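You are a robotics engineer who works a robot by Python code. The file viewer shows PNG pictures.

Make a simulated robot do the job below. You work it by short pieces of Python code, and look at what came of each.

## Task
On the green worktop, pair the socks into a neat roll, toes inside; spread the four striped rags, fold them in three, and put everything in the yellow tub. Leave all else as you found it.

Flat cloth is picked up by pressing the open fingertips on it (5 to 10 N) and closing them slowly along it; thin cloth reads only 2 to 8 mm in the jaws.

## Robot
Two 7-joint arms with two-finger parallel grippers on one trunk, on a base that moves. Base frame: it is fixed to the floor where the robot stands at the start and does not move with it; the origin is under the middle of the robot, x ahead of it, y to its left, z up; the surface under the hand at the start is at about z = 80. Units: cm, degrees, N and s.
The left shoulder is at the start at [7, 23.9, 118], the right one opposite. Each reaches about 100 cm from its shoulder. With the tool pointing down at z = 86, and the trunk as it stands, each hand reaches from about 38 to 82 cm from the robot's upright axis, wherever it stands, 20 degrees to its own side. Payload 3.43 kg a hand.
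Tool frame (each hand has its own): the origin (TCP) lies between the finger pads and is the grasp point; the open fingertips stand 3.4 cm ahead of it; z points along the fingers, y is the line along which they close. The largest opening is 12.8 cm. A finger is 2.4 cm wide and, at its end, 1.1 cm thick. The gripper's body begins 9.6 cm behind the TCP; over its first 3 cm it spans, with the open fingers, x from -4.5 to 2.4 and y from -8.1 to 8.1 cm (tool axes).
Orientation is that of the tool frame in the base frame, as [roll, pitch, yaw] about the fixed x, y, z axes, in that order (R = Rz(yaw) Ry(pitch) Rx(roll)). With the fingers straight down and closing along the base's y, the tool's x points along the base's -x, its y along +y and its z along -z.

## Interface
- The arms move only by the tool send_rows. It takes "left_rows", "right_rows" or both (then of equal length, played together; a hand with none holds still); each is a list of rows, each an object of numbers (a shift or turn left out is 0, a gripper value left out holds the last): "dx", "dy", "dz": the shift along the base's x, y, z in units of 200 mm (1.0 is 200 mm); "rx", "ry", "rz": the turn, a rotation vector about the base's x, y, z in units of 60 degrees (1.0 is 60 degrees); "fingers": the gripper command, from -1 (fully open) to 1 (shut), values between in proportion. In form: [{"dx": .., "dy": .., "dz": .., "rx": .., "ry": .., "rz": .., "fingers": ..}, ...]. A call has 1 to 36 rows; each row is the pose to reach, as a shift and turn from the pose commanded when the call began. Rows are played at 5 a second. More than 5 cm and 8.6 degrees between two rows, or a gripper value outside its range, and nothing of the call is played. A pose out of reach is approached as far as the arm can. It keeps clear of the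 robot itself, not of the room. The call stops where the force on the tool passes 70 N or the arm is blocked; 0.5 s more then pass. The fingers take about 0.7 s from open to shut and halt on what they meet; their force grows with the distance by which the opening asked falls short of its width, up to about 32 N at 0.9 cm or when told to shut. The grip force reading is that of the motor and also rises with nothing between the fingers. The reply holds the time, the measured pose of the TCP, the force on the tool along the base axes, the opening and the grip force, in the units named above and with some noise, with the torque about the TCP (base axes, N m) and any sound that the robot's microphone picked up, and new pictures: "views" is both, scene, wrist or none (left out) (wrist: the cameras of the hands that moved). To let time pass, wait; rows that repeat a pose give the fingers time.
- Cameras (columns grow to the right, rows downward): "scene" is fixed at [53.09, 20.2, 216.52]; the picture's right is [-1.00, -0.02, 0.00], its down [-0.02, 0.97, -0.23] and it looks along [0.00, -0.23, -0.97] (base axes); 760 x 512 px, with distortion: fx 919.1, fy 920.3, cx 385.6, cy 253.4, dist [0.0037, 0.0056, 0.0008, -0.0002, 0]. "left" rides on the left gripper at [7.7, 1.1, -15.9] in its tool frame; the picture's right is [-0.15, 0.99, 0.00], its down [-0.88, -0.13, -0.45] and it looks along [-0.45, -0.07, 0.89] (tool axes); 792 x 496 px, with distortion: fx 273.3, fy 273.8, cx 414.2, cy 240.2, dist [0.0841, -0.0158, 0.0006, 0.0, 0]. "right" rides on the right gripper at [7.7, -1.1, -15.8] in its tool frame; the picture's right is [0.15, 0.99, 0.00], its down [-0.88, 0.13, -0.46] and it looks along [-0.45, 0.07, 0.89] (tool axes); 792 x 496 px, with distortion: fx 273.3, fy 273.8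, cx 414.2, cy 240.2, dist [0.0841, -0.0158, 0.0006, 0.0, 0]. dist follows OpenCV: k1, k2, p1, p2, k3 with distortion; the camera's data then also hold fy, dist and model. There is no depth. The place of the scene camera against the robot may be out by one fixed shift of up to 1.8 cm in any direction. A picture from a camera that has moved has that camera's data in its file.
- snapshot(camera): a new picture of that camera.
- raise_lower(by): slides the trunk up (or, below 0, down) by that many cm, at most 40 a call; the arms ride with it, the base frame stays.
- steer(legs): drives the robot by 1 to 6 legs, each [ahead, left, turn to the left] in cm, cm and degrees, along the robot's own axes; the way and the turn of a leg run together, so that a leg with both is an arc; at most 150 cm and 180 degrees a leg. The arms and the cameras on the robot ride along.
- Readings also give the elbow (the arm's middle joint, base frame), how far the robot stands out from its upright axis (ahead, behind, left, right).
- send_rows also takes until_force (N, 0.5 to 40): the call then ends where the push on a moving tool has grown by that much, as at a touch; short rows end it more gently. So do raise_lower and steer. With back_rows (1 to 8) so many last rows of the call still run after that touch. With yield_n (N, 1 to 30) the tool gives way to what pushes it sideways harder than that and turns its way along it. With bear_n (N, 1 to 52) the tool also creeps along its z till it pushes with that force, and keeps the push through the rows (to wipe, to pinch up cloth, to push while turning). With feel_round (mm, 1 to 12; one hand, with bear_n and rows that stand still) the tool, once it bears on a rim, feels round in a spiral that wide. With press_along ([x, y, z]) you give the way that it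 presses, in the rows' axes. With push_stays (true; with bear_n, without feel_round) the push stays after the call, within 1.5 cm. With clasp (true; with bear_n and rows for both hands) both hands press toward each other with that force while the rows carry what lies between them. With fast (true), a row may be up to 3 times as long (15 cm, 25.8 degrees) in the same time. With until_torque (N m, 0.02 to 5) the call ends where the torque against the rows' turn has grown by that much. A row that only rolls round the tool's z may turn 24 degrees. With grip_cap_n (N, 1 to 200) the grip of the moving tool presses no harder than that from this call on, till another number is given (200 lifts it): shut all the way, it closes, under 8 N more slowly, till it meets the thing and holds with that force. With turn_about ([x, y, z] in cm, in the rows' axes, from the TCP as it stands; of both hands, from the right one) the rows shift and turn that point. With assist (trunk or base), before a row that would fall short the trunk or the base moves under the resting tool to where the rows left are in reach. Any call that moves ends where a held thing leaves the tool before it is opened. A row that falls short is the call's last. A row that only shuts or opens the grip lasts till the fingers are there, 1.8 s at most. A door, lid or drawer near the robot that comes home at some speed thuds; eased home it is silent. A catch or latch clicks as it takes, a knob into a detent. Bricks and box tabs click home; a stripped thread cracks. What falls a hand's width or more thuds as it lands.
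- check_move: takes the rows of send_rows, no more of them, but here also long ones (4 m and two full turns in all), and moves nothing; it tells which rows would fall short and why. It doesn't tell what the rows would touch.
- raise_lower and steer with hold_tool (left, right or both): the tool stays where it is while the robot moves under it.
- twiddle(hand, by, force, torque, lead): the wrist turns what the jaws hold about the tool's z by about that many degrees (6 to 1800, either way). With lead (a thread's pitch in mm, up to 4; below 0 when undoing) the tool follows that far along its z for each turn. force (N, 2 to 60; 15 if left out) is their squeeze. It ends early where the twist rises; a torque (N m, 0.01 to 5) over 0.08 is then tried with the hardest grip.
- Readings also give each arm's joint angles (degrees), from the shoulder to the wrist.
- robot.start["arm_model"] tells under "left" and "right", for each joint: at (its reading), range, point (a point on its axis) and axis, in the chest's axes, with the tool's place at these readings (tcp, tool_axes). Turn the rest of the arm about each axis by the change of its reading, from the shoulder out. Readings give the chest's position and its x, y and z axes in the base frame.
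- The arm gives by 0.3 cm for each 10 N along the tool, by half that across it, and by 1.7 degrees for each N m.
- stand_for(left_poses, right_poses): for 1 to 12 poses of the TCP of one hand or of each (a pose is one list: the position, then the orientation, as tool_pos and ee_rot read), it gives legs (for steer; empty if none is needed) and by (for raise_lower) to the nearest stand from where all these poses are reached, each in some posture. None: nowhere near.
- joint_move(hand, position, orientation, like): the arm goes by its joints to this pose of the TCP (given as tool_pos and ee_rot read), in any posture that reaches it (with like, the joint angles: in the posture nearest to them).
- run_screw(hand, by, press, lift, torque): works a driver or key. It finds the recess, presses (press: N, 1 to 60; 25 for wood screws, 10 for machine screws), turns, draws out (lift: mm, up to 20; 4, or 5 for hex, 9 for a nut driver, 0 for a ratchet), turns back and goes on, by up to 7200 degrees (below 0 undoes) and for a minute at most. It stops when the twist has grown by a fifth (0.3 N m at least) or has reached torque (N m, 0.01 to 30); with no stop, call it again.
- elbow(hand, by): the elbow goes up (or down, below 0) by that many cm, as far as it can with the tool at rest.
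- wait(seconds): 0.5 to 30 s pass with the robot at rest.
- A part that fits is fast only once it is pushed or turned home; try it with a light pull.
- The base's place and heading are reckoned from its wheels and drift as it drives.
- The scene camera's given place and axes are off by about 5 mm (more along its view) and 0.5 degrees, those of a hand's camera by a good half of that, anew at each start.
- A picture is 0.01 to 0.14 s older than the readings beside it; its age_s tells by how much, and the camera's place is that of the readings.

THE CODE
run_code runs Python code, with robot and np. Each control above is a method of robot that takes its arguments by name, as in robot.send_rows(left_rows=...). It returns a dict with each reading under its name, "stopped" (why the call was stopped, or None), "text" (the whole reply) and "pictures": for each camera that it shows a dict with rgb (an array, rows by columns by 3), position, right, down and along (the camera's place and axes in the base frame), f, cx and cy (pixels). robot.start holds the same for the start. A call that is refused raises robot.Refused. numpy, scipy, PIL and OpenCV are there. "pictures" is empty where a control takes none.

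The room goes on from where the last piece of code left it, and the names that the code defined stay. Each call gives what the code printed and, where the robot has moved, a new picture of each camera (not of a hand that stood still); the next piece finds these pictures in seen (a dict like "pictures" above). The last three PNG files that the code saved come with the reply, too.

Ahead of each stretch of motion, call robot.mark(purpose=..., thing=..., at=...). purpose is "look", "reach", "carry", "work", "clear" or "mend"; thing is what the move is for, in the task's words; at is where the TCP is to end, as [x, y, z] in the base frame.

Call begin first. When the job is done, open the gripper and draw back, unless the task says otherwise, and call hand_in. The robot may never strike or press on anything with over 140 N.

Request:
begin()

```text
The code runs in /workdir/runs/start0.
clock: 0.0
left_tool_pos: [70.67, 15.16, 104.12]
left_ee_rot: [-179.9, 0.0, -179.9]
left_force: [0.0, 0.0, 0.0]
left_ft_torque: [0.0, 0.0, 0.0]
left_finger_gap: 12.81
left_grip_force: 0.1
left_joint angles: [97.2, 25.2, -86.5, 76.2, 94.7, -97.7, 51.6]
left_elbow: [46.8, 39.2, 123.2]
right_tool_pos: [62.96, -35.49, 97.81]
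right_ee_rot: [-180.0, 0.0, -180.0]
right_force: [0.0, 0.0, 0.0]
right_ft_torque: [0.0, 0.0, 0.0]
right_finger_gap: 12.81
right_grip_force: 0.1
right_joint angles: [73.2, -23.7, 58.1, 95.5, -75.3, -115.4, -64.0]
right_elbow: [46.1, -9.3, 108.0]
trunk travel left (down, up): [-66.0, 28.0]
robot x, y, heading: [-0.14, 0.15, -0.0]
stands out: [76.0, 30.0, 47.0, 44.0]
chest position: [0.59, 0.06, 117.93]
chest axes: [[1.0, 0.0001, -0.005], [-0.0001, 1.0, -0.0005], [0.005, 0.0005, 1.0]]
at 0 s; pictures: scene, right, left
```

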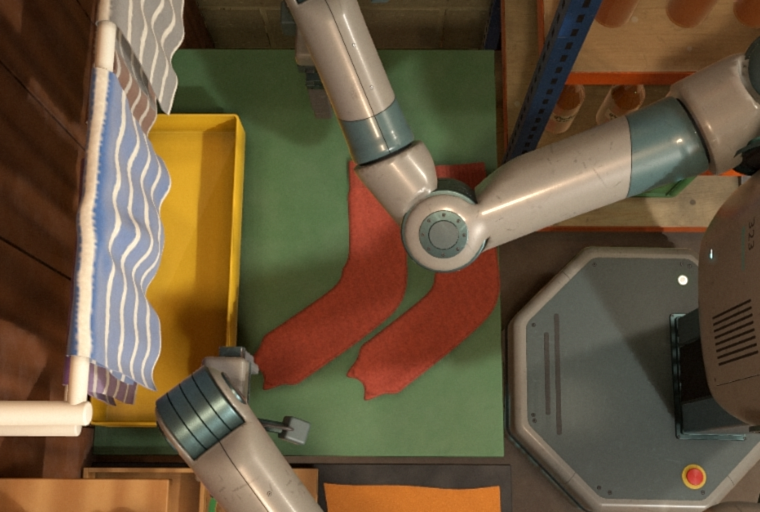

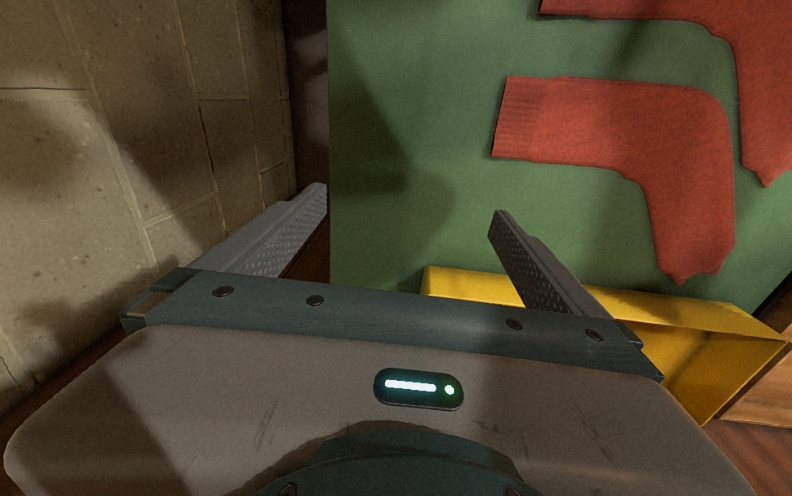

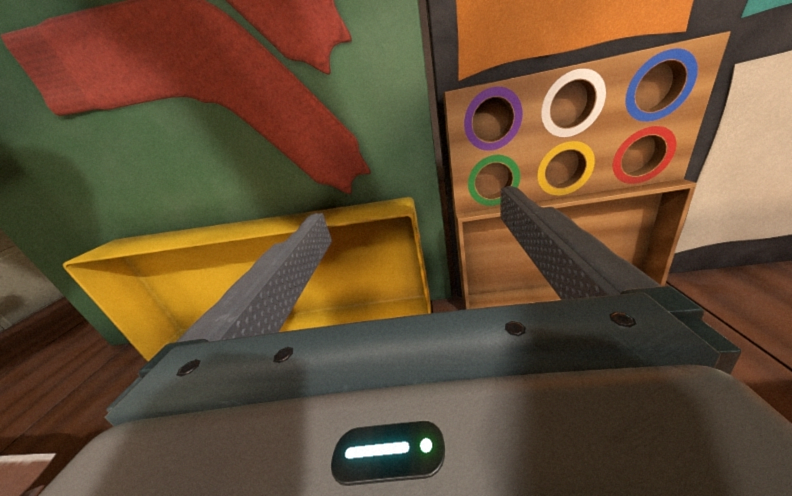

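```python
import numpy as np, cv2, json
from PIL import Image
print(robot.start.keys())
for k,p in robot.start['pictures'].items():
    print(k,{a:b for a,b in p.items() if a!='rgb'})
print(robot.start['arm_model'])
def save(img,name,crop=None,s=2):
    if crop is not None:
        img=img[crop[1]:crop[3],crop[0]:crop[2]]
    im=cv2.resize(img,None,fx=s,fy=s,interpolation=cv2.INTER_CUBIC)
    Image.fromarray(im).save(name)
P=robot.start['pictures']
save(P['scene']['rgb'],'s0.png',s=2)
save(P['scene']['rgb'],'s1.png',(0,0,260,460),s=3)
```

```text
dict_keys(['stopped', 'text', 'clock', 'left_tool_pos', 'left_ee_rot', 'left_force', 'left_ft_torque', 'left_finger_gap', 'left_grip_force', 'left_joint angles', 'left_elbow', 'right_tool_pos', 'right_ee_rot', 'right_force', 'right_ft_torque', 'right_finger_gap', 'right_grip_force', 'right_joint angles', 'right_elbow', 'trunk travel left (down, up)', 'robot x, y, heading', 'stands out', 'chest position', 'chest axes', 'pictures', 'arm_model'])
scene {'position': array([ 53.09,  20.2 , 216.52]), 'right': array([-0.9998, -0.0197,  0.    ]), 'down': array([-0.0191,  0.9721, -0.2339]), 'along': array([ 0.0046, -0.2339, -0.9723]), 'f': 919.1, 'cx': 385.6, 'cy': 253.4, 'fy': 920.3, 'dist': array([ 0.0037,  0.0056,  0.0008, -0.0002,  0.    ]), 'model': 'radial', 'age_s': 0.092}
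right {'position': array([ 55.28, -36.64, 113.6 ]), 'right': array([-1.453e-01,  9.894e-01,  1.000e-04]), 'down': array([0.8811, 0.1293, 0.455 ]), 'along': array([ 0.4501,  0.0662, -0.8906]), 'f': 273.3, 'cx': 414.2, 'cy': 240.2, 'fy': 273.8, 'dist': array([ 0.0841, -0.0158,  0.0006,  0.    ,  0.    ]), 'model': 'radial', 'age_s': 0.027}
left {'position': array([ 63.03,  16.38, 120.06]), 'right': array([ 0.1456,  0.9893, -0.0016]), 'down': array([ 0.8814, -0.129 ,  0.4545]), 'along': array([ 0.4494, -0.0676, -0.8908]), 'f': 273.3, 'cx': 414.2, 'cy': 240.2, 'fy': 273.8, 'dist': array([ 0.0841, -0.0158,  0.0006,  0.    ,  0.    ]), 'model': 'radial', 'age_s': 0.039}
{'left': {'at': [97.2, 25.16, -86.47, 76.22, 94.65, -97.74, 51.65], 'range': [[-66.0, 170.0], [-23.0, 147.0], [-147.0, 147.0], [2.0, 144.0], [-164.0, 164.0], [-115.0, 115.0], [-172.0, 172.0]], 'point': [[6.41, 16.27, 0.08], [6.41, 23.89, 0.08], [17.94, 29.35, 1.6], [46.2, 39.15, 5.52], [55.35, 32.84, 7.32], [69.41, 15.07, 10.54], [69.46, 15.06, 5.04]], 'axis': [[0.0, -1.0, -0.0005], [-0.1302, -0.0005, 0.9915], [-0.8974, -0.425, -0.1181], [0.1559, -0.0553, -0.9862], [-0.6145, 0.7763, -0.1407], [-0.7834, -0.6214, -0.0068], [-0.0092, 0.0005, 1.0]], 'slides': [False, False, False, False, False, False, False], 'tcp': [69.63, 15.05, -13.06], 'tool_axes': [[-1.0, -0.0012, -0.0092], [-0.0012, 1.0, -0.0006], [0.0092, -0.0005, -1.0]]}, 'right': {'at': [73.21, -23.67, 58.08, 95.46, -75.32, -115.44, -64.0], 'range': [[-66.0, 170.0], [-23.0, 147.0], [-147.0, 147.0], [2.0, 144.0], [-164.0, 164.0], [-115.0, 115.0], [-172.0, 172.0]], 'point': [[6.41, -16.39, 0.06], [6.41, -24.0, 0.06], [17.7, -18.84, -3.28], [45.58, -9.33, -9.74], [52.8, -17.02, -5.8], [61.76, -35.61, 4.1], [61.81, -35.6, -1.4]], 'axis': [[0.0, -1.0, -0.0005],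 [-0.2841, 0.0005, -0.9588], [0.8781, 0.4017, -0.26], [-0.0376, -0.4839, -0.8743], [0.3913, -0.8122, 0.4327], [-0.899, -0.4378, -0.0089], [0.0095, 0.0007, -1.0]], 'slides': [False, False, False, False, False, False, False], 'tcp': [61.98, -35.59, -19.5], 'tool_axes': [[-1.0, 0.0005, -0.0095], [0.0005, 1.0, 0.0007], [0.0095, 0.0007, -1.0]]}}
at 0 s; pictures: s0.png, s1.png
```

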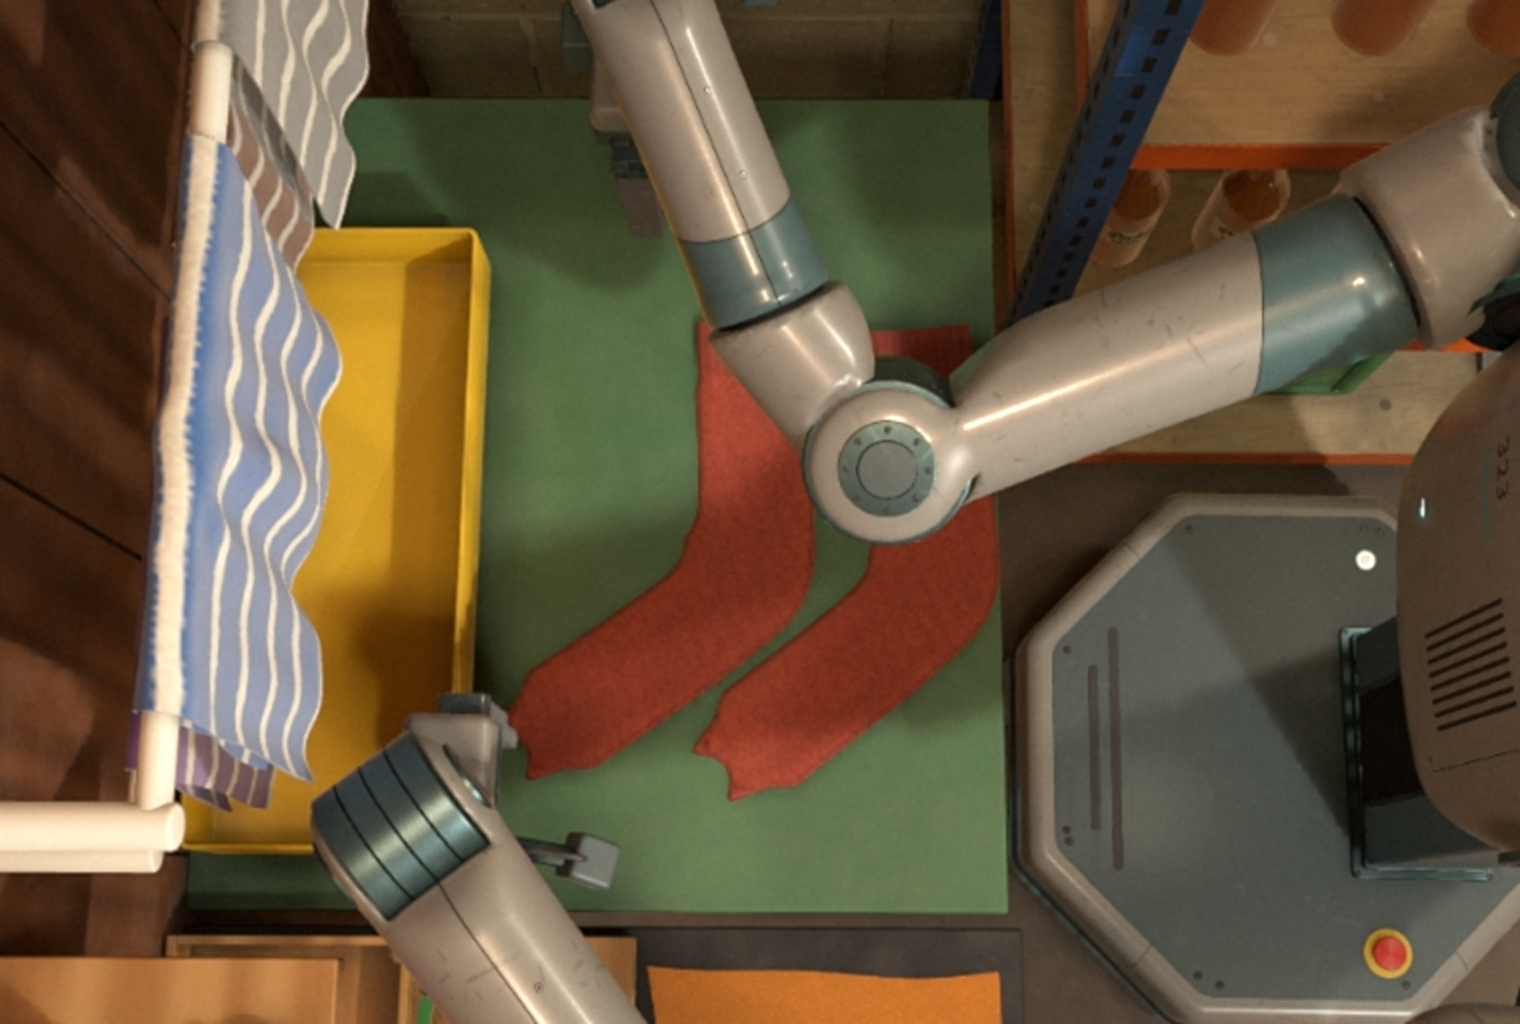

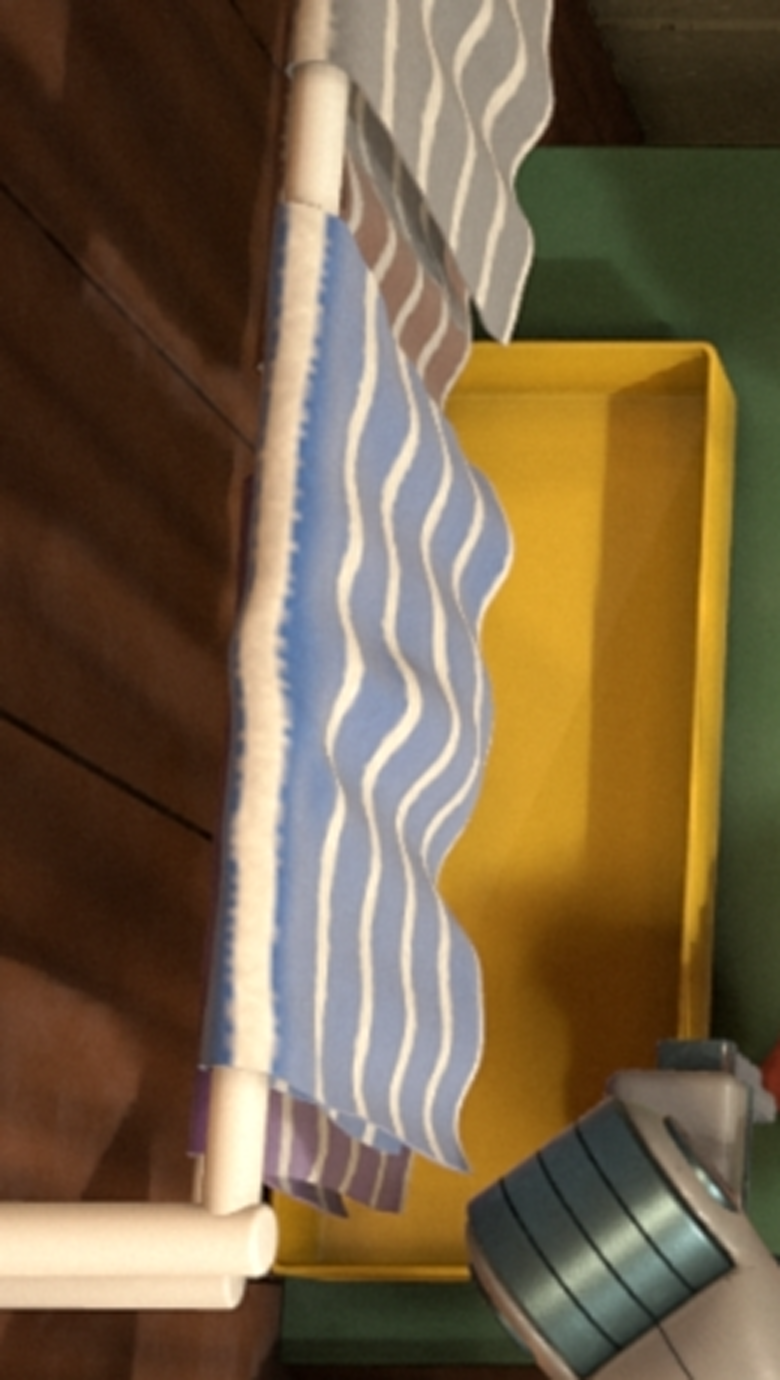

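```python
from scipy.spatial.transform import Rotation as Rot
def Kd(c):
    return np.array([[c['f'],0,c['cx']],[0,c['fy'],c['cy']],[0,0,1.]]),np.array(c['dist'],float)
def Rc(c): return np.array([c['right'],c['down'],c['along']],float)
def ray(c,u,v):
    K,d=Kd(c)
    n=cv2.undistortPointsIter(np.array([[[u,v]]],float),K,d,None,None,(cv2.TERM_CRITERIA_COUNT|cv2.TERM_CRITERIA_EPS,100,1e-9))[0,0]
    r=Rc(c).T@np.array([n[0],n[1],1.]); return r/np.linalg.norm(r)
def onz(c,u,v,z=80.):
    r=ray(c,u,v); o=np.array(c['position']); return o+r*(z-o[2])/r[2]
def onax(c,u,v,ax,val):
    r=ray(c,u,v); o=np.array(c['position']); return o+r*(val-o[ax])/r[ax]
def proj(c,X):
    X=np.atleast_2d(np.array(X,float)); q=(X-c['position'])@Rc(c).T
    x=q[:,0]/q[:,2]; y=q[:,1]/q[:,2]; k1,k2,p1,p2,k3=c['dist']; r2=x*x+y*y
    f=1+k1*r2+k2*r2**2+k3*r2**3
    u=c['f']*(x*f+2*p1*x*y+p2*(r2+2*x*x))+c['cx']; v=c['fy']*(y*f+p1*(r2+2*y*y)+2*p2*x*y)+c['cy']
    bad=(q[:,2]<=0)|(r2>4.5)
    u[bad]=-1e4; v[bad]=-1e4
    return np.c_[u,v]
def tri(*obs):
    A=np.zeros((3,3)); b=np.zeros(3); L=[]
    for c,u,v in obs:
        r=ray(c,u,v); M=np.eye(3)-np.outer(r,r); A+=M; b+=M@c['position']; L.append((M,c['position']))
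    X=np.linalg.solve(A,b); return X.round(2),[round(float(np.linalg.norm(M@(X-o))),2) for M,o in L]
def ortho(c,z=80.,xr=(30,100),yr=(-48,22),s=14,name=None,grid=5,pts=None):
    # picture right = -x, down = +y (as the scene camera)
    xs=np.arange(xr[1],xr[0],-1/s); ys=np.arange(yr[0],yr[1],1/s)
    X,Y=np.meshgrid(xs,ys); uv=proj(c,np.c_[X.ravel(),Y.ravel(),np.full(X.size,z)]).astype(np.float32)
    im=cv2.remap(c['rgb'],uv[:,0].reshape(X.shape),uv[:,1].reshape(X.shape),cv2.INTER_CUBIC)
    if grid:
        ov=im.copy()
        for x in range(int(np.ceil(xr[0]/grid))*grid,int(xr[1])+1,grid):
            u=int((xr[1]-x)*s); cv2.line(ov,(u,0),(u,im.shape[0]),(255,255,255),1)
        for y in range(int(np.ceil(yr[0]/grid))*grid,int(yr[1])+1,grid):
            v=int((y-yr[0])*s); cv2.line(ov,(0,v),(im.shape[1],v),(255,255,255),1)
        im=cv2.addWeighted(im,.75,ov,.25,0)
        for x in range(int(np.ceil(xr[0]/grid))*grid,int(xr[1])+1,grid):
            cv2.putText(im,str(x),(int((xr[1]-x)*s)+2,12),0,.42,(255,255,0),1)
        for y in range(int(np.ceil(yr[0]/grid))*grid,int(yr[1])+1,grid):
            cv2.putText(im,str(y),(2,int((y-yr[0])*s)-2),0,.42,(255,255,0),1)
    if pts is not None:
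        for p in pts: cv2.circle(im,(int((xr[1]-p[0])*s),int((p[1]-yr[0])*s)),4,(0,255,255),1)
    if name: Image.fromarray(im).save(name)
    return im
S=P['scene']
ortho(S,name='o_s.png');ortho(P['right'],name='o_r.png');ortho(P['left'],name='o_l.png')
print(tri((S,264,390),(P['left'],349,194)))
print(tri((S,366,400),(P['left'],329,74)))
print(tri((S,347,375),(P['left'],351,41)))
print(tri((P['right'],492,156),(P['left'],1,35)), tri((S,349,160),(P['right'],492,156)))
print('tub',tri((S,237,115),(P['left'],65,264),(P['right'],427,267)))
print('tub2',tri((P['left'],412,198),(P['right'],787,341)))
```

```text
(array([68.89, 10.06, 98.5 ]), [0.12, 0.12])
(array([57.83,  8.68, 84.4 ]), [2.13, 2.13])
(array([58.16,  8.86, 87.24]), [2.22, 2.22])
(array([ 55.85, -26.42,  82.7 ]), [3.84, 3.84]) (array([ 59.71, -27.08,  81.35]), [0.02, 0.02])
tub (array([ 75.84, -32.63,  85.08]), [0.95, 1.52, 2.34])
tub2 (array([75.48, 14.1 , 85.43]), [1.15, 1.15])
at 0 s; pictures: o_s.png, o_r.png, o_l.png
```

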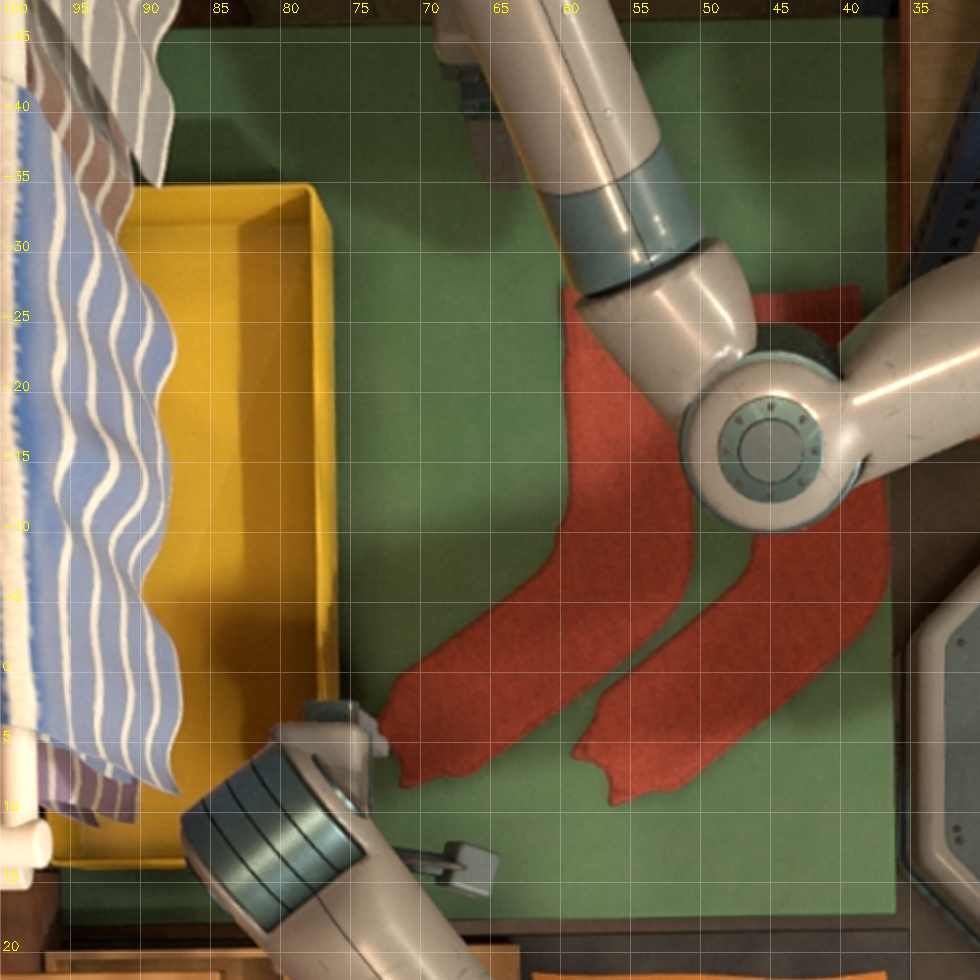

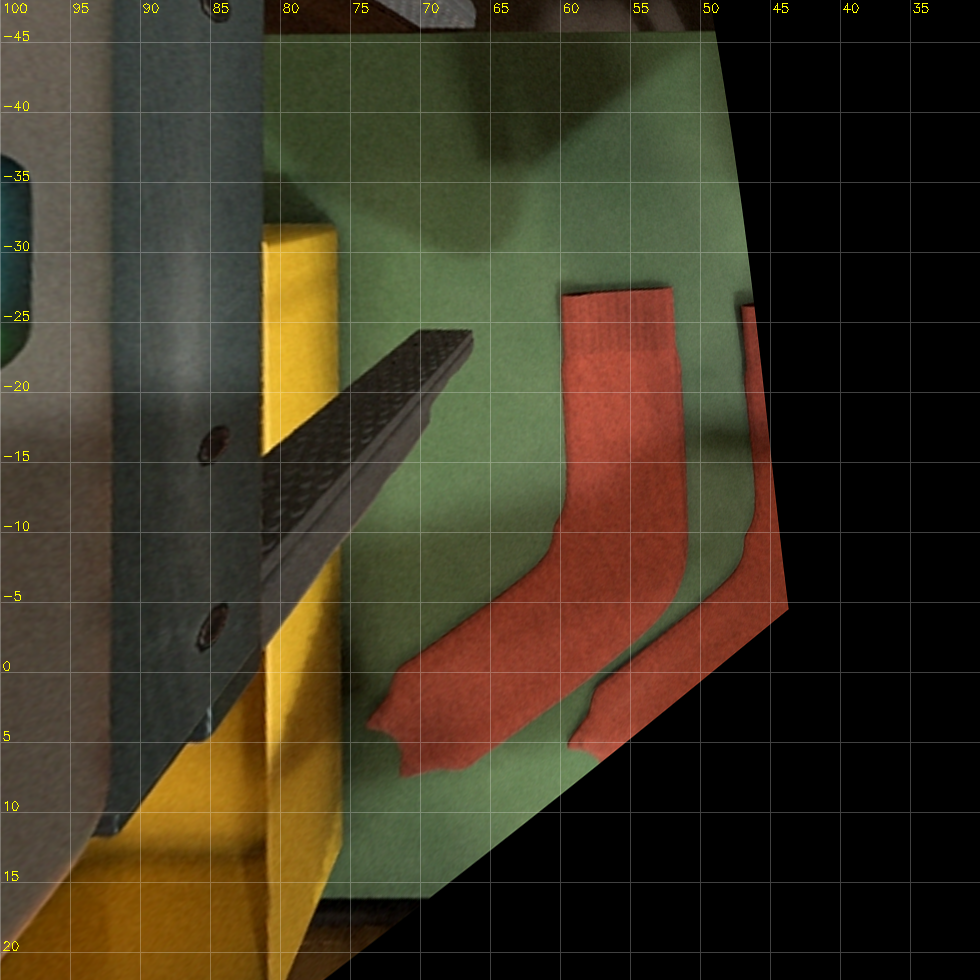

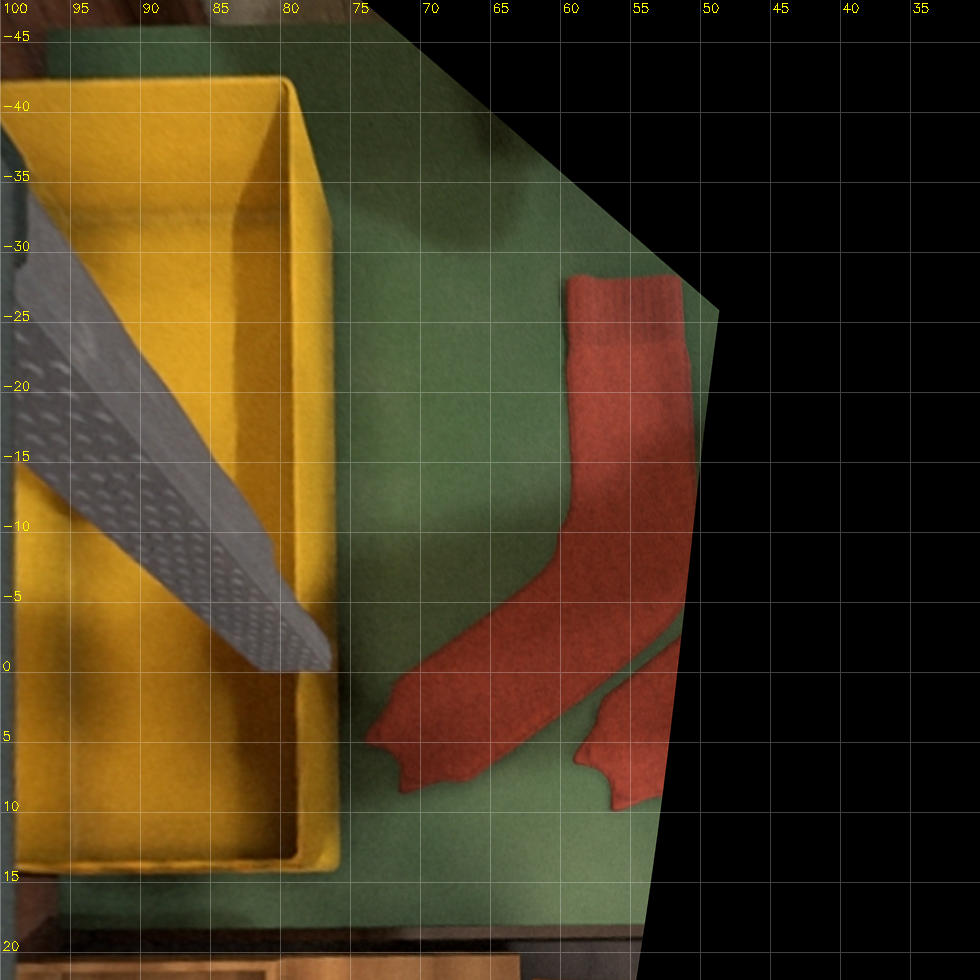

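```python
import time
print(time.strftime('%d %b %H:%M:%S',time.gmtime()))
def avg(cam,n=4):
    L=[robot.snapshot(camera=cam) for _ in range(n)]
    L=[l['pictures'][cam] if 'pictures' in l else l for l in L]
    c=dict(L[-1]); c['rgb']=np.mean([l['rgb'].astype(np.float32) for l in L],0).round().astype(np.uint8); return c
R0=avg('right');L0=avg('left');S0=avg('scene')
def gam(im,g=0.7): return (255*(im/255.)**g).astype(np.uint8)
save(gam(R0['rgb']),'a.png',(470,0,792,300),s=4)
save(gam(L0['rgb']),'b.png',(0,0,400,220),s=3.5)
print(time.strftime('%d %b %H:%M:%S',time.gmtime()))
```

```text
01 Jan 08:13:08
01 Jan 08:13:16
at 0 s; pictures: a.png, b.png
```

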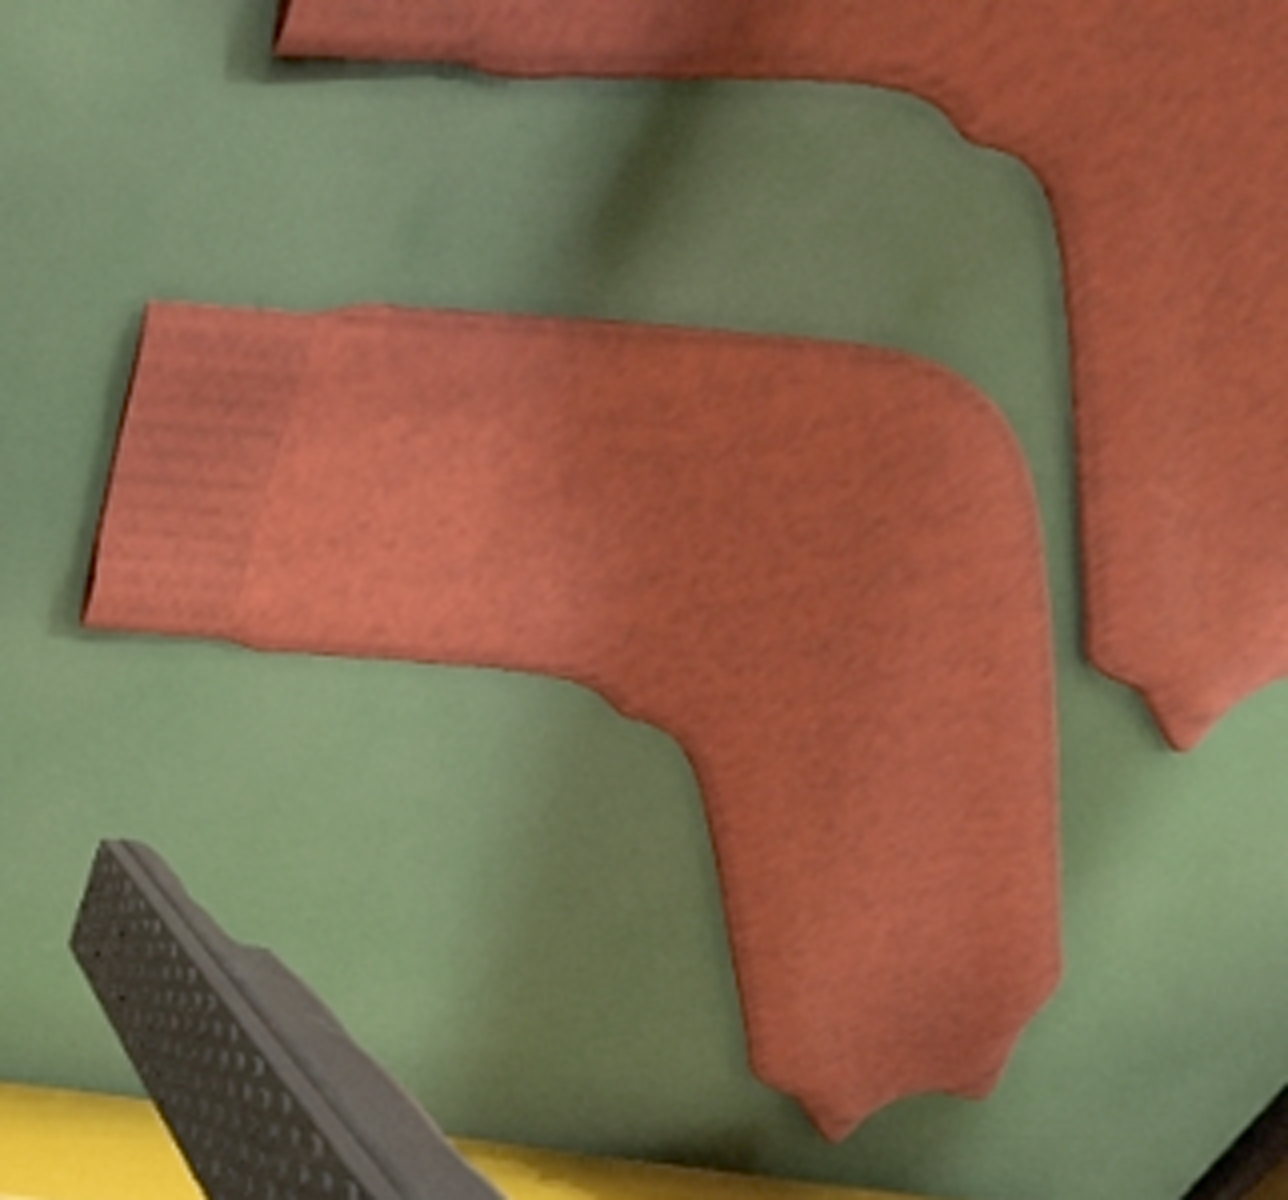

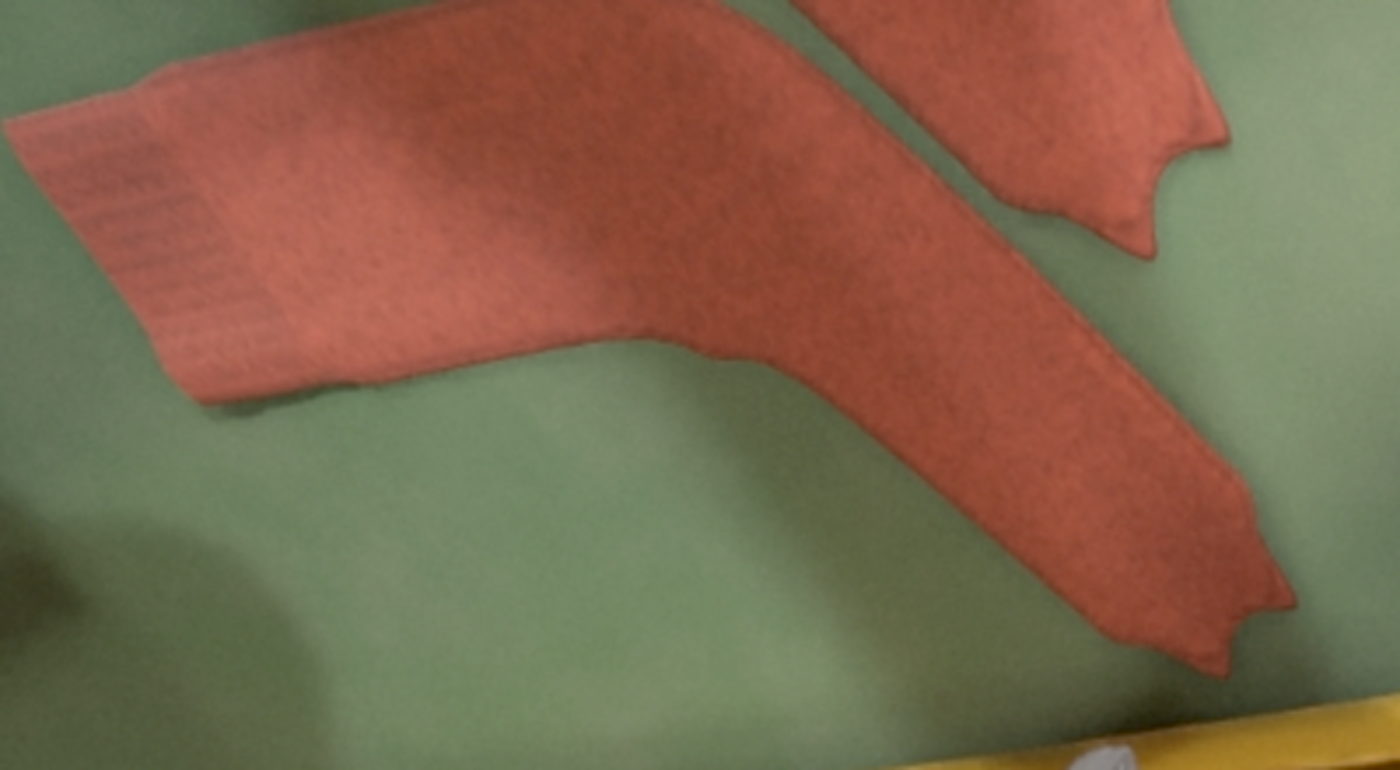

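```python
AM=robot.start['arm_model']
last=dict(robot.start)
def chest(r=None):
    r=r or last
    return np.array(r['chest position'],float),np.array(r['chest axes'],float).T
def fk(h,q,ch=None):
    m=AM[h]; R=np.eye(3); t=np.zeros(3); pts=[]; axs=[]
    for i in range(7):
        a=np.array(m['axis'][i]); a=a/np.linalg.norm(a); p=np.array(m['point'][i])
        pts.append(R@p+t); axs.append(R@a)
        Ri=Rot.from_rotvec(a*np.radians(q[i]-m['at'][i])).as_matrix()
        t=R@(p-Ri@p)+t; R=R@Ri
    tcp=R@np.array(m['tcp'])+t; T=R@np.array(m['tool_axes']).T
    c,C=ch if ch is not None else chest()
    U,_,V=np.linalg.svd(C@T)
    return C@tcp+c,U@V,np.array(pts)@C.T+c,np.array(axs)@C.T
def ik(h,p,R,q0,ch=None,qn=None,it=200,w=None):
    q=np.array(q0,float); lim=np.array(AM[h]['range'])
    for k in range(it):
        t,T,pts,axs=fk(h,q,ch)
        e=np.r_[np.array(p)-t,20*Rot.from_matrix(R@T.T).as_rotvec()]
        J=np.vstack([np.cross(axs,t-pts).T,20*axs.T])
        Jp=J.T@np.linalg.inv(J@J.T+0.5*np.eye(6))
        dq=Jp@e
        if qn is not None and k<it-30: dq+=(np.eye(7)-Jp@J)@np.radians(np.array(qn)-q)*0.2*(1 if w is None else np.array(w))
        dq=np.degrees(dq); dq*=min(1,8/max(1e-9,abs(dq).max()))
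        q=np.clip(q+dq,lim[:,0],lim[:,1])
        if qn is None and np.linalg.norm(e)<0.01: break
    return q.round(1),round(float(np.linalg.norm(e)),2),pts[3].round(1)
def E2R(e): return Rot.from_euler('xyz',e,degrees=True).as_matrix()
def R2E(R): return Rot.from_matrix(R).as_euler('xyz',degrees=True)
def rotv(ax,deg): ax=np.array(ax,float); return Rot.from_rotvec(ax/np.linalg.norm(ax)*np.radians(deg)).as_matrix()
DOWN=np.array([[-1,0,0],[0,1,0],[0,0,-1.]])
def down(yaw=0): return rotv([0,0,1],yaw)@DOWN
def g2f(g): return float(np.clip(1-g/6.405,-1,1))
def pose(h,r=None):
    r=r or last
    return np.array(r[h+'_tool_pos'],float),E2R(r[h+'_ee_rot'])
for h in('left','right'):
    t,T,pts,_=fk(h,last[h+'_joint angles']); print(h,t.round(2),R2E(T).round(1),pts[3].round(1))
    t,T,pts,_=fk(h,[0]*7); print(' zero',t.round(1),T.round(2).tolist(),pts.round(1).tolist())
def row(p0,R0,p,R,g=None):
    d=(np.array(p)-p0)/20; rv=np.degrees(Rot.from_matrix(R@R0.T).as_rotvec())/60
    o=dict(dx=d[0],dy=d[1],dz=d[2],rx=rv[0],ry=rv[1],rz=rv[2])
    o={k:float(v) for k,v in o.items()}
    if g is not None: o['fingers']=g2f(g)
    return o
p0,R0_=pose('right')
r=robot.check_move(right_rows=[row(p0,R0_,[42.7,-23,86],down(0))]); print(r)
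print(robot.stand_for(left_poses=[[54,5,84,180,0,127],[69,3,84,180,0,127]],right_poses=[[42.7,-23,84,180,0,180],[56,-23,84,180,0,180]]))
for dz in (0,10,20,28):
    ch=(chest()[0]+[0,0,dz],chest()[1])
    print(dz,ik('right',[42.7,-23,84],down(0),last['right_joint angles'],ch,qn=[20,0,0,90,0,-70,0]),ik('right',[63,-35.5,97.8],down(0),last['right_joint angles'],ch,qn=[20,0,0,90,0,-70,0]))
```

```text
left [ 70.16  15.14 104.5 ] [-179.9    0.2 -179.9] [ 46.8  39.2 123.2]
 zero [ 7.  23.9 17.9] [[-1.0, -0.0, 0.0], [-0.0, 1.0, -0.0], [-0.0, -0.0, -1.0]] [[7.0, 16.3, 118.0], [7.0, 24.0, 118.0], [7.0, 23.9, 105.1], [10.3, 23.9, 75.1], [7.0, 23.9, 64.4], [7.0, 23.9, 41.5], [7.0, 23.9, 36.0]]
right [ 62.48 -35.52  98.12] [180.    0.3 180. ] [ 46.1  -9.2 108. ]
 zero [  7.  -23.9  17.9] [[-1.0, -0.0, 0.0], [-0.0, 1.0, -0.0], [-0.0, -0.0, -1.0]] [[7.0, -16.3, 118.0], [7.0, -23.9, 118.0], [7.0, -23.9, 105.1], [10.3, -23.9, 75.1], [7.0, -23.9, 64.4], [7.0, -23.9, 41.5], [7.0, -23.9, 36.0]]
{'stopped': None, 'text': 'right hand would fall short: row 1 (row 1: joint 2, 6 at its end (1 is at the shoulder); short by 26.5 cm and 0.0 degrees; another posture of the arm reaches the last pose; with assist the robot looks for a place from which the rows are in reach)', 'right hand would fall short': 'row 1 (row 1: joint 2, 6 at its end (1 is at the shoulder); short by 26.5 cm and 0.0 degrees; another posture of the arm reaches the last pose; with assist the robot looks for a place from which the rows are in reach)', 'pictures': {}}
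{'stopped': None, 'text': 'legs: [[0.0, 0.0, -15.0]]\nby: 0.0', 'legs': [[0.0, 0.0, -15.0]], 'by': 0.0, 'pictures': {}}
0 (array([  33.8,  -23. ,   30.8,  137.2,  -70.4, -115. ,  -69.4]), 20.43, array([31.6, -8.7, 86.2])) (array([  73.1,  -23. ,   58.1,   94.1,  -74.8, -115. ,  -62.9]), 0.49, array([ 46.3,  -9.7, 107.8]))
10 (array([  15.3,  -23. ,   24.3,  127.4,  -40.6, -115. ,  -44.6]), 9.85, array([20.4, -8.4, 90.2])) (array([  50.7,   39.4,  -34.8,   93.5,   58.9, -115. ,   32.2]), 0.49, array([ 35.2, -49.6, 108.2]))
20 (array([ 1.300e+00, -1.200e+00, -4.000e-01,  1.157e+02, -1.400e+00,
       -1.150e+02, -1.000e-01]), 1.1, array([ 11.2, -23. ,  95.2])) (array([  35.4,   23.5,  -12. ,   88.9,   30. , -115. ,   12.1]), 2.33, array([ 32.6, -40.1, 107.5]))
28 (array([  -1.4,   -0.8,   -0.7,  104.7,   -0.8, -103.3,    0.5]), 0.0, array([  9.2, -23.3, 103.1])) (array([  30.2,   10. ,    4.4,   82.2,    6.9, -113.1,   -6.2]), 0.0, array([ 31. , -31.6, 111.2]))
at 0 s; pictures: scene
```

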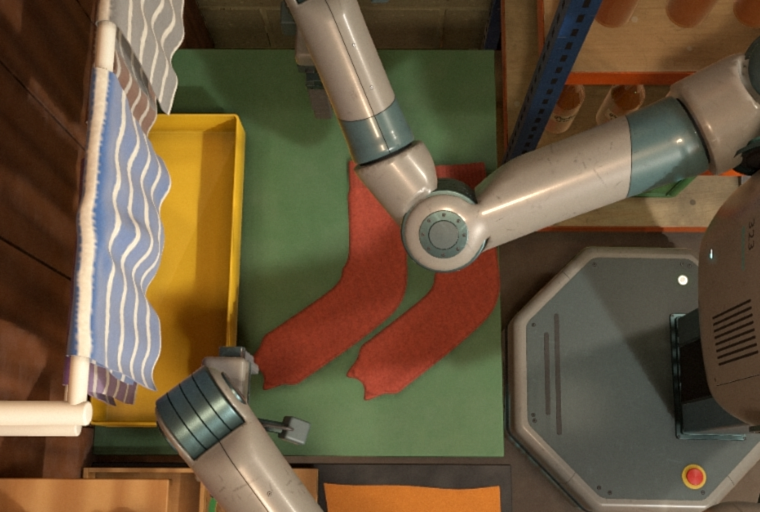

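```python
def show(r,hs=('left','right')):
    global last
    last={**last,**{k:v for k,v in r.items() if k not in('pictures',)}}
    print('t',r.get('clock'),'stopped:',r['stopped'],'chest',r.get('chest position'))
    for h in hs:
        if h+'_tool_pos' in r:
            print(' ',h[0].upper(),r[h+'_tool_pos'],r[h+'_ee_rot'],'F',r[h+'_force'],'gap',r[h+'_finger_gap'],'gf',r[h+'_grip_force'],'q',r[h+'_joint angles'],'elb',r[h+'_elbow'])
    known=('stopped','text','clock','pictures','trunk travel left (down, up)','robot x, y, heading','stands out','chest position','chest axes')
    for k,v in r.items():
        if k not in known and not any(k==h+s for h in('left','right') for s in('_tool_pos','_ee_rot','_force','_ft_torque','_finger_gap','_grip_force','_joint angles','_elbow')): print('  ',k,':',v)
robot.mark(purpose='reach',thing='socks',at=[42.7,-23,84])
t0=time.time()
r=robot.raise_lower(by=21,hold_tool='both'); show(r); print(time.time()-t0)
```

```text
t 1.1 stopped: None chest [0.6, 0.06, 120.93]
  L [70.65, 15.16, 104.04] [-179.9, -0.1, -179.9] F [-0.1, -0.2, 0.1] gap 12.81 gf 0.0 q [95.1, 25.6, -87.6, 77.3, 93.4, -95.3, 52.0] elb [46.9, 39.5, 124.6]
  R [62.94, -35.49, 97.78] [-180.0, -0.1, -180.0] F [-0.8, -0.2, 0.6] gap 12.81 gf 0.1 q [70.0, -23.8, 58.1, 95.7, -72.4, -114.1, -62.9] elb [45.5, -9.2, 108.8]
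   right hand out of reach, approached as far as the arm can : row 1
1.002779483795166
at 1 s; pictures: scene
```

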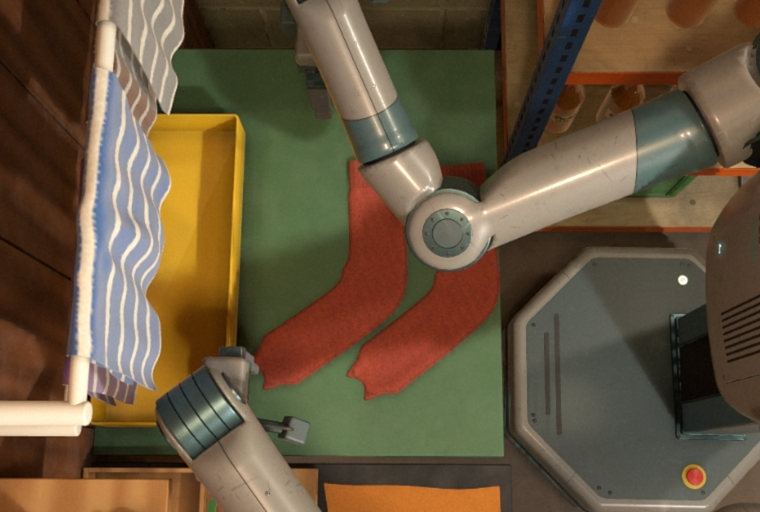

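```python
r=robot.raise_lower(by=21,hold_tool='left'); show(r)
p0,R0_=pose('right')
print(robot.check_move(right_rows=[row(p0,R0_,[42.7,-23,88],down(0))])['text'])
print(robot.check_move(right_rows=[row(p0,R0_,[42.7,-23,88],down(0)),row(p0,R0_,[42.7,-23,83.5],down(0)),row(p0,R0_,[42.7,-23,92],down(0)),row(p0,R0_,[56,-23,92],down(0)),row(p0,R0_,[56,-23,84],down(0))])['text'])
```

```text
t 4.9 stopped: None chest [0.7, 0.07, 141.92]
  L [70.7, 15.17, 104.03] [-179.9, -0.1, -179.9] F [0.1, 0.2, 0.5] gap 12.81 gf 0.1 q [79.3, 24.4, -93.2, 74.1, 82.5, -79.9, 50.7] elb [46.6, 38.7, 134.3]
  R [62.96, -35.44, 118.77] [-180.0, -0.1, -180.0] F [-1.2, 0.1, 0.6] gap 12.81 gf 0.1 q [69.9, -23.8, 57.9, 95.9, -72.3, -114.3, -63.0] elb [45.4, -9.2, 129.7]
right hand would fall short: row 1 (row 1: joint 2, 6 at its end (1 is at the shoulder); short by 37.6 cm and 0.0 degrees; another posture of the arm reaches the last pose; with assist the robot looks for a place from which the rows are in reach)
right hand would fall short: row 1, 2, 3, 4, 5 (row 1: joint 2, 6 at its end (1 is at the shoulder); short by 37.6 cm and 0.0 degrees; another posture of the arm reaches the last pose; with assist the robot looks for a place from which the rows are in reach)
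at 5 s; pictures: scene, right
```

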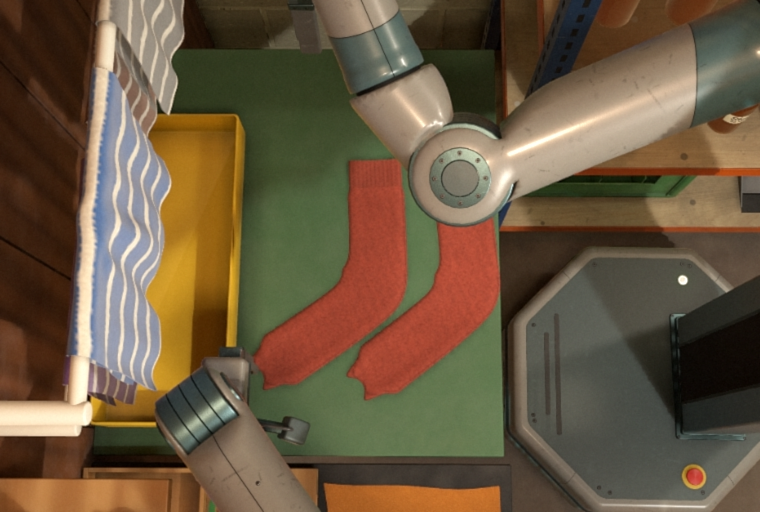

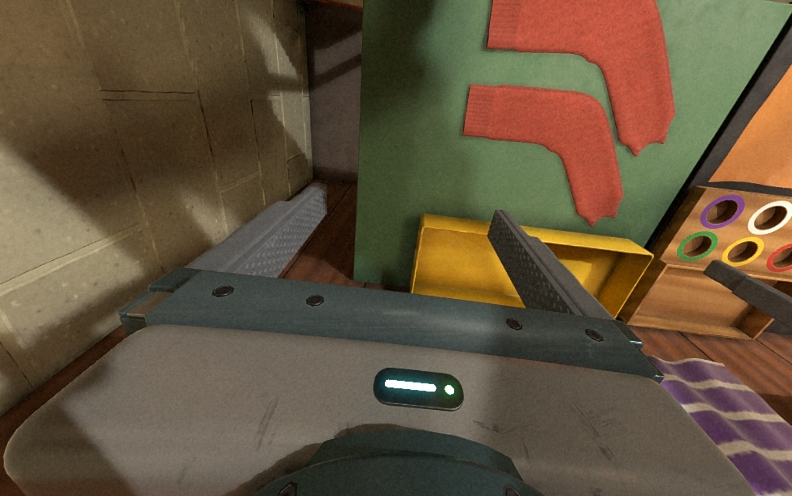

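```python
def track(h,q0,poses,ch=None):
    q=np.array(q0,float); out=[]
    for p,R in poses:
        q,e,el=ik(h,p,R,q,ch,it=30); out.append((q,e,el))
    return out
q=np.array([95.1,25.6,-87.6,77.3,93.4,-95.3,52.0]); t,T,_,_=fk('left',q,(np.array([.6,.06,120.93]),chest()[1]))
for z in np.linspace(121,141.92,20):
    q,e,el=ik('left',t,T,q,(np.array([.65,.06,z]),chest()[1]))
print('min-norm prediction',q,el)
qg,e,el=ik('right',[42.7,-23,88],down(0),[0,-8,10,110,-5,-110,0]); print(qg,e,el)
q0=np.array(last['right_joint angles'])
for s in np.linspace(0,1,9):
    t,T,pts,_=fk('right',q0+(qg-q0)*s); print(t.round(0),T[:,2].round(2),'elb',pts[3].round(0),'wr',pts[5].round(0))
S1=avg('scene');R1=avg('right')
ortho(S1,z=80.7,xr=(33,80),yr=(-33,15),s=20,name='a.png')
ortho(R1,z=80.7,xr=(33,80),yr=(-33,15),s=20,name='b.png')
print(tri((R0,492,156),(R1,463,135)),tri((R0,427,267),(R1,423,214)),tri((R0,787,341),(R1,653,254)))
```

```text
min-norm prediction [ 79.5  24.5 -93.5  74.4  82.7 -79.7  50.9] [ 46.7  38.7 134.4]
[   2.1  -12.6    9.8  115.9  -14.1 -115.   -15.7] 0.08 [ 11.9 -15.2 100.2]
[ 62. -35. 119.] [ 0.  0. -1.] elb [ 46.  -9. 130.] wr [ 62. -35. 143.]
[ 62. -36. 115.] [ 0.02 -0.05 -1.  ] elb [ 44. -10. 124.] wr [ 61. -35. 139.]
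[ 61. -37. 111.] [ 0.04 -0.09 -1.  ] elb [ 41. -11. 119.] wr [ 60. -34. 134.]
[ 59. -36. 107.] [ 0.05 -0.12 -0.99] elb [ 38. -12. 114.] wr [ 58. -33. 130.]
[ 57. -35. 103.] [ 0.06 -0.14 -0.99] elb [ 34. -12. 110.] wr [ 56. -32. 126.]
[ 55. -33.  99.] [ 0.07 -0.14 -0.99] elb [ 29. -13. 107.] wr [ 53. -30. 122.]
[ 52. -30.  95.] [ 0.07 -0.11 -0.99] elb [ 24. -14. 104.] wr [ 50. -28. 119.]
[ 48. -27.  91.] [ 0.04 -0.07 -1.  ] elb [ 18. -14. 101.] wr [ 47. -25. 115.]
[ 43. -23.  88.] [ 0. -0. -1.] elb [ 12. -15. 100.] wr [ 43. -23. 112.]
(array([ 59.81, -26.92,  80.8 ]), [0.0, 0.0]) (array([ 76.38, -31.62,  79.86]), [0.03, 0.03]) (array([75.98, 12.97, 86.32]), [0.17, 0.17])
at 5 s; pictures: a.png, b.png
```

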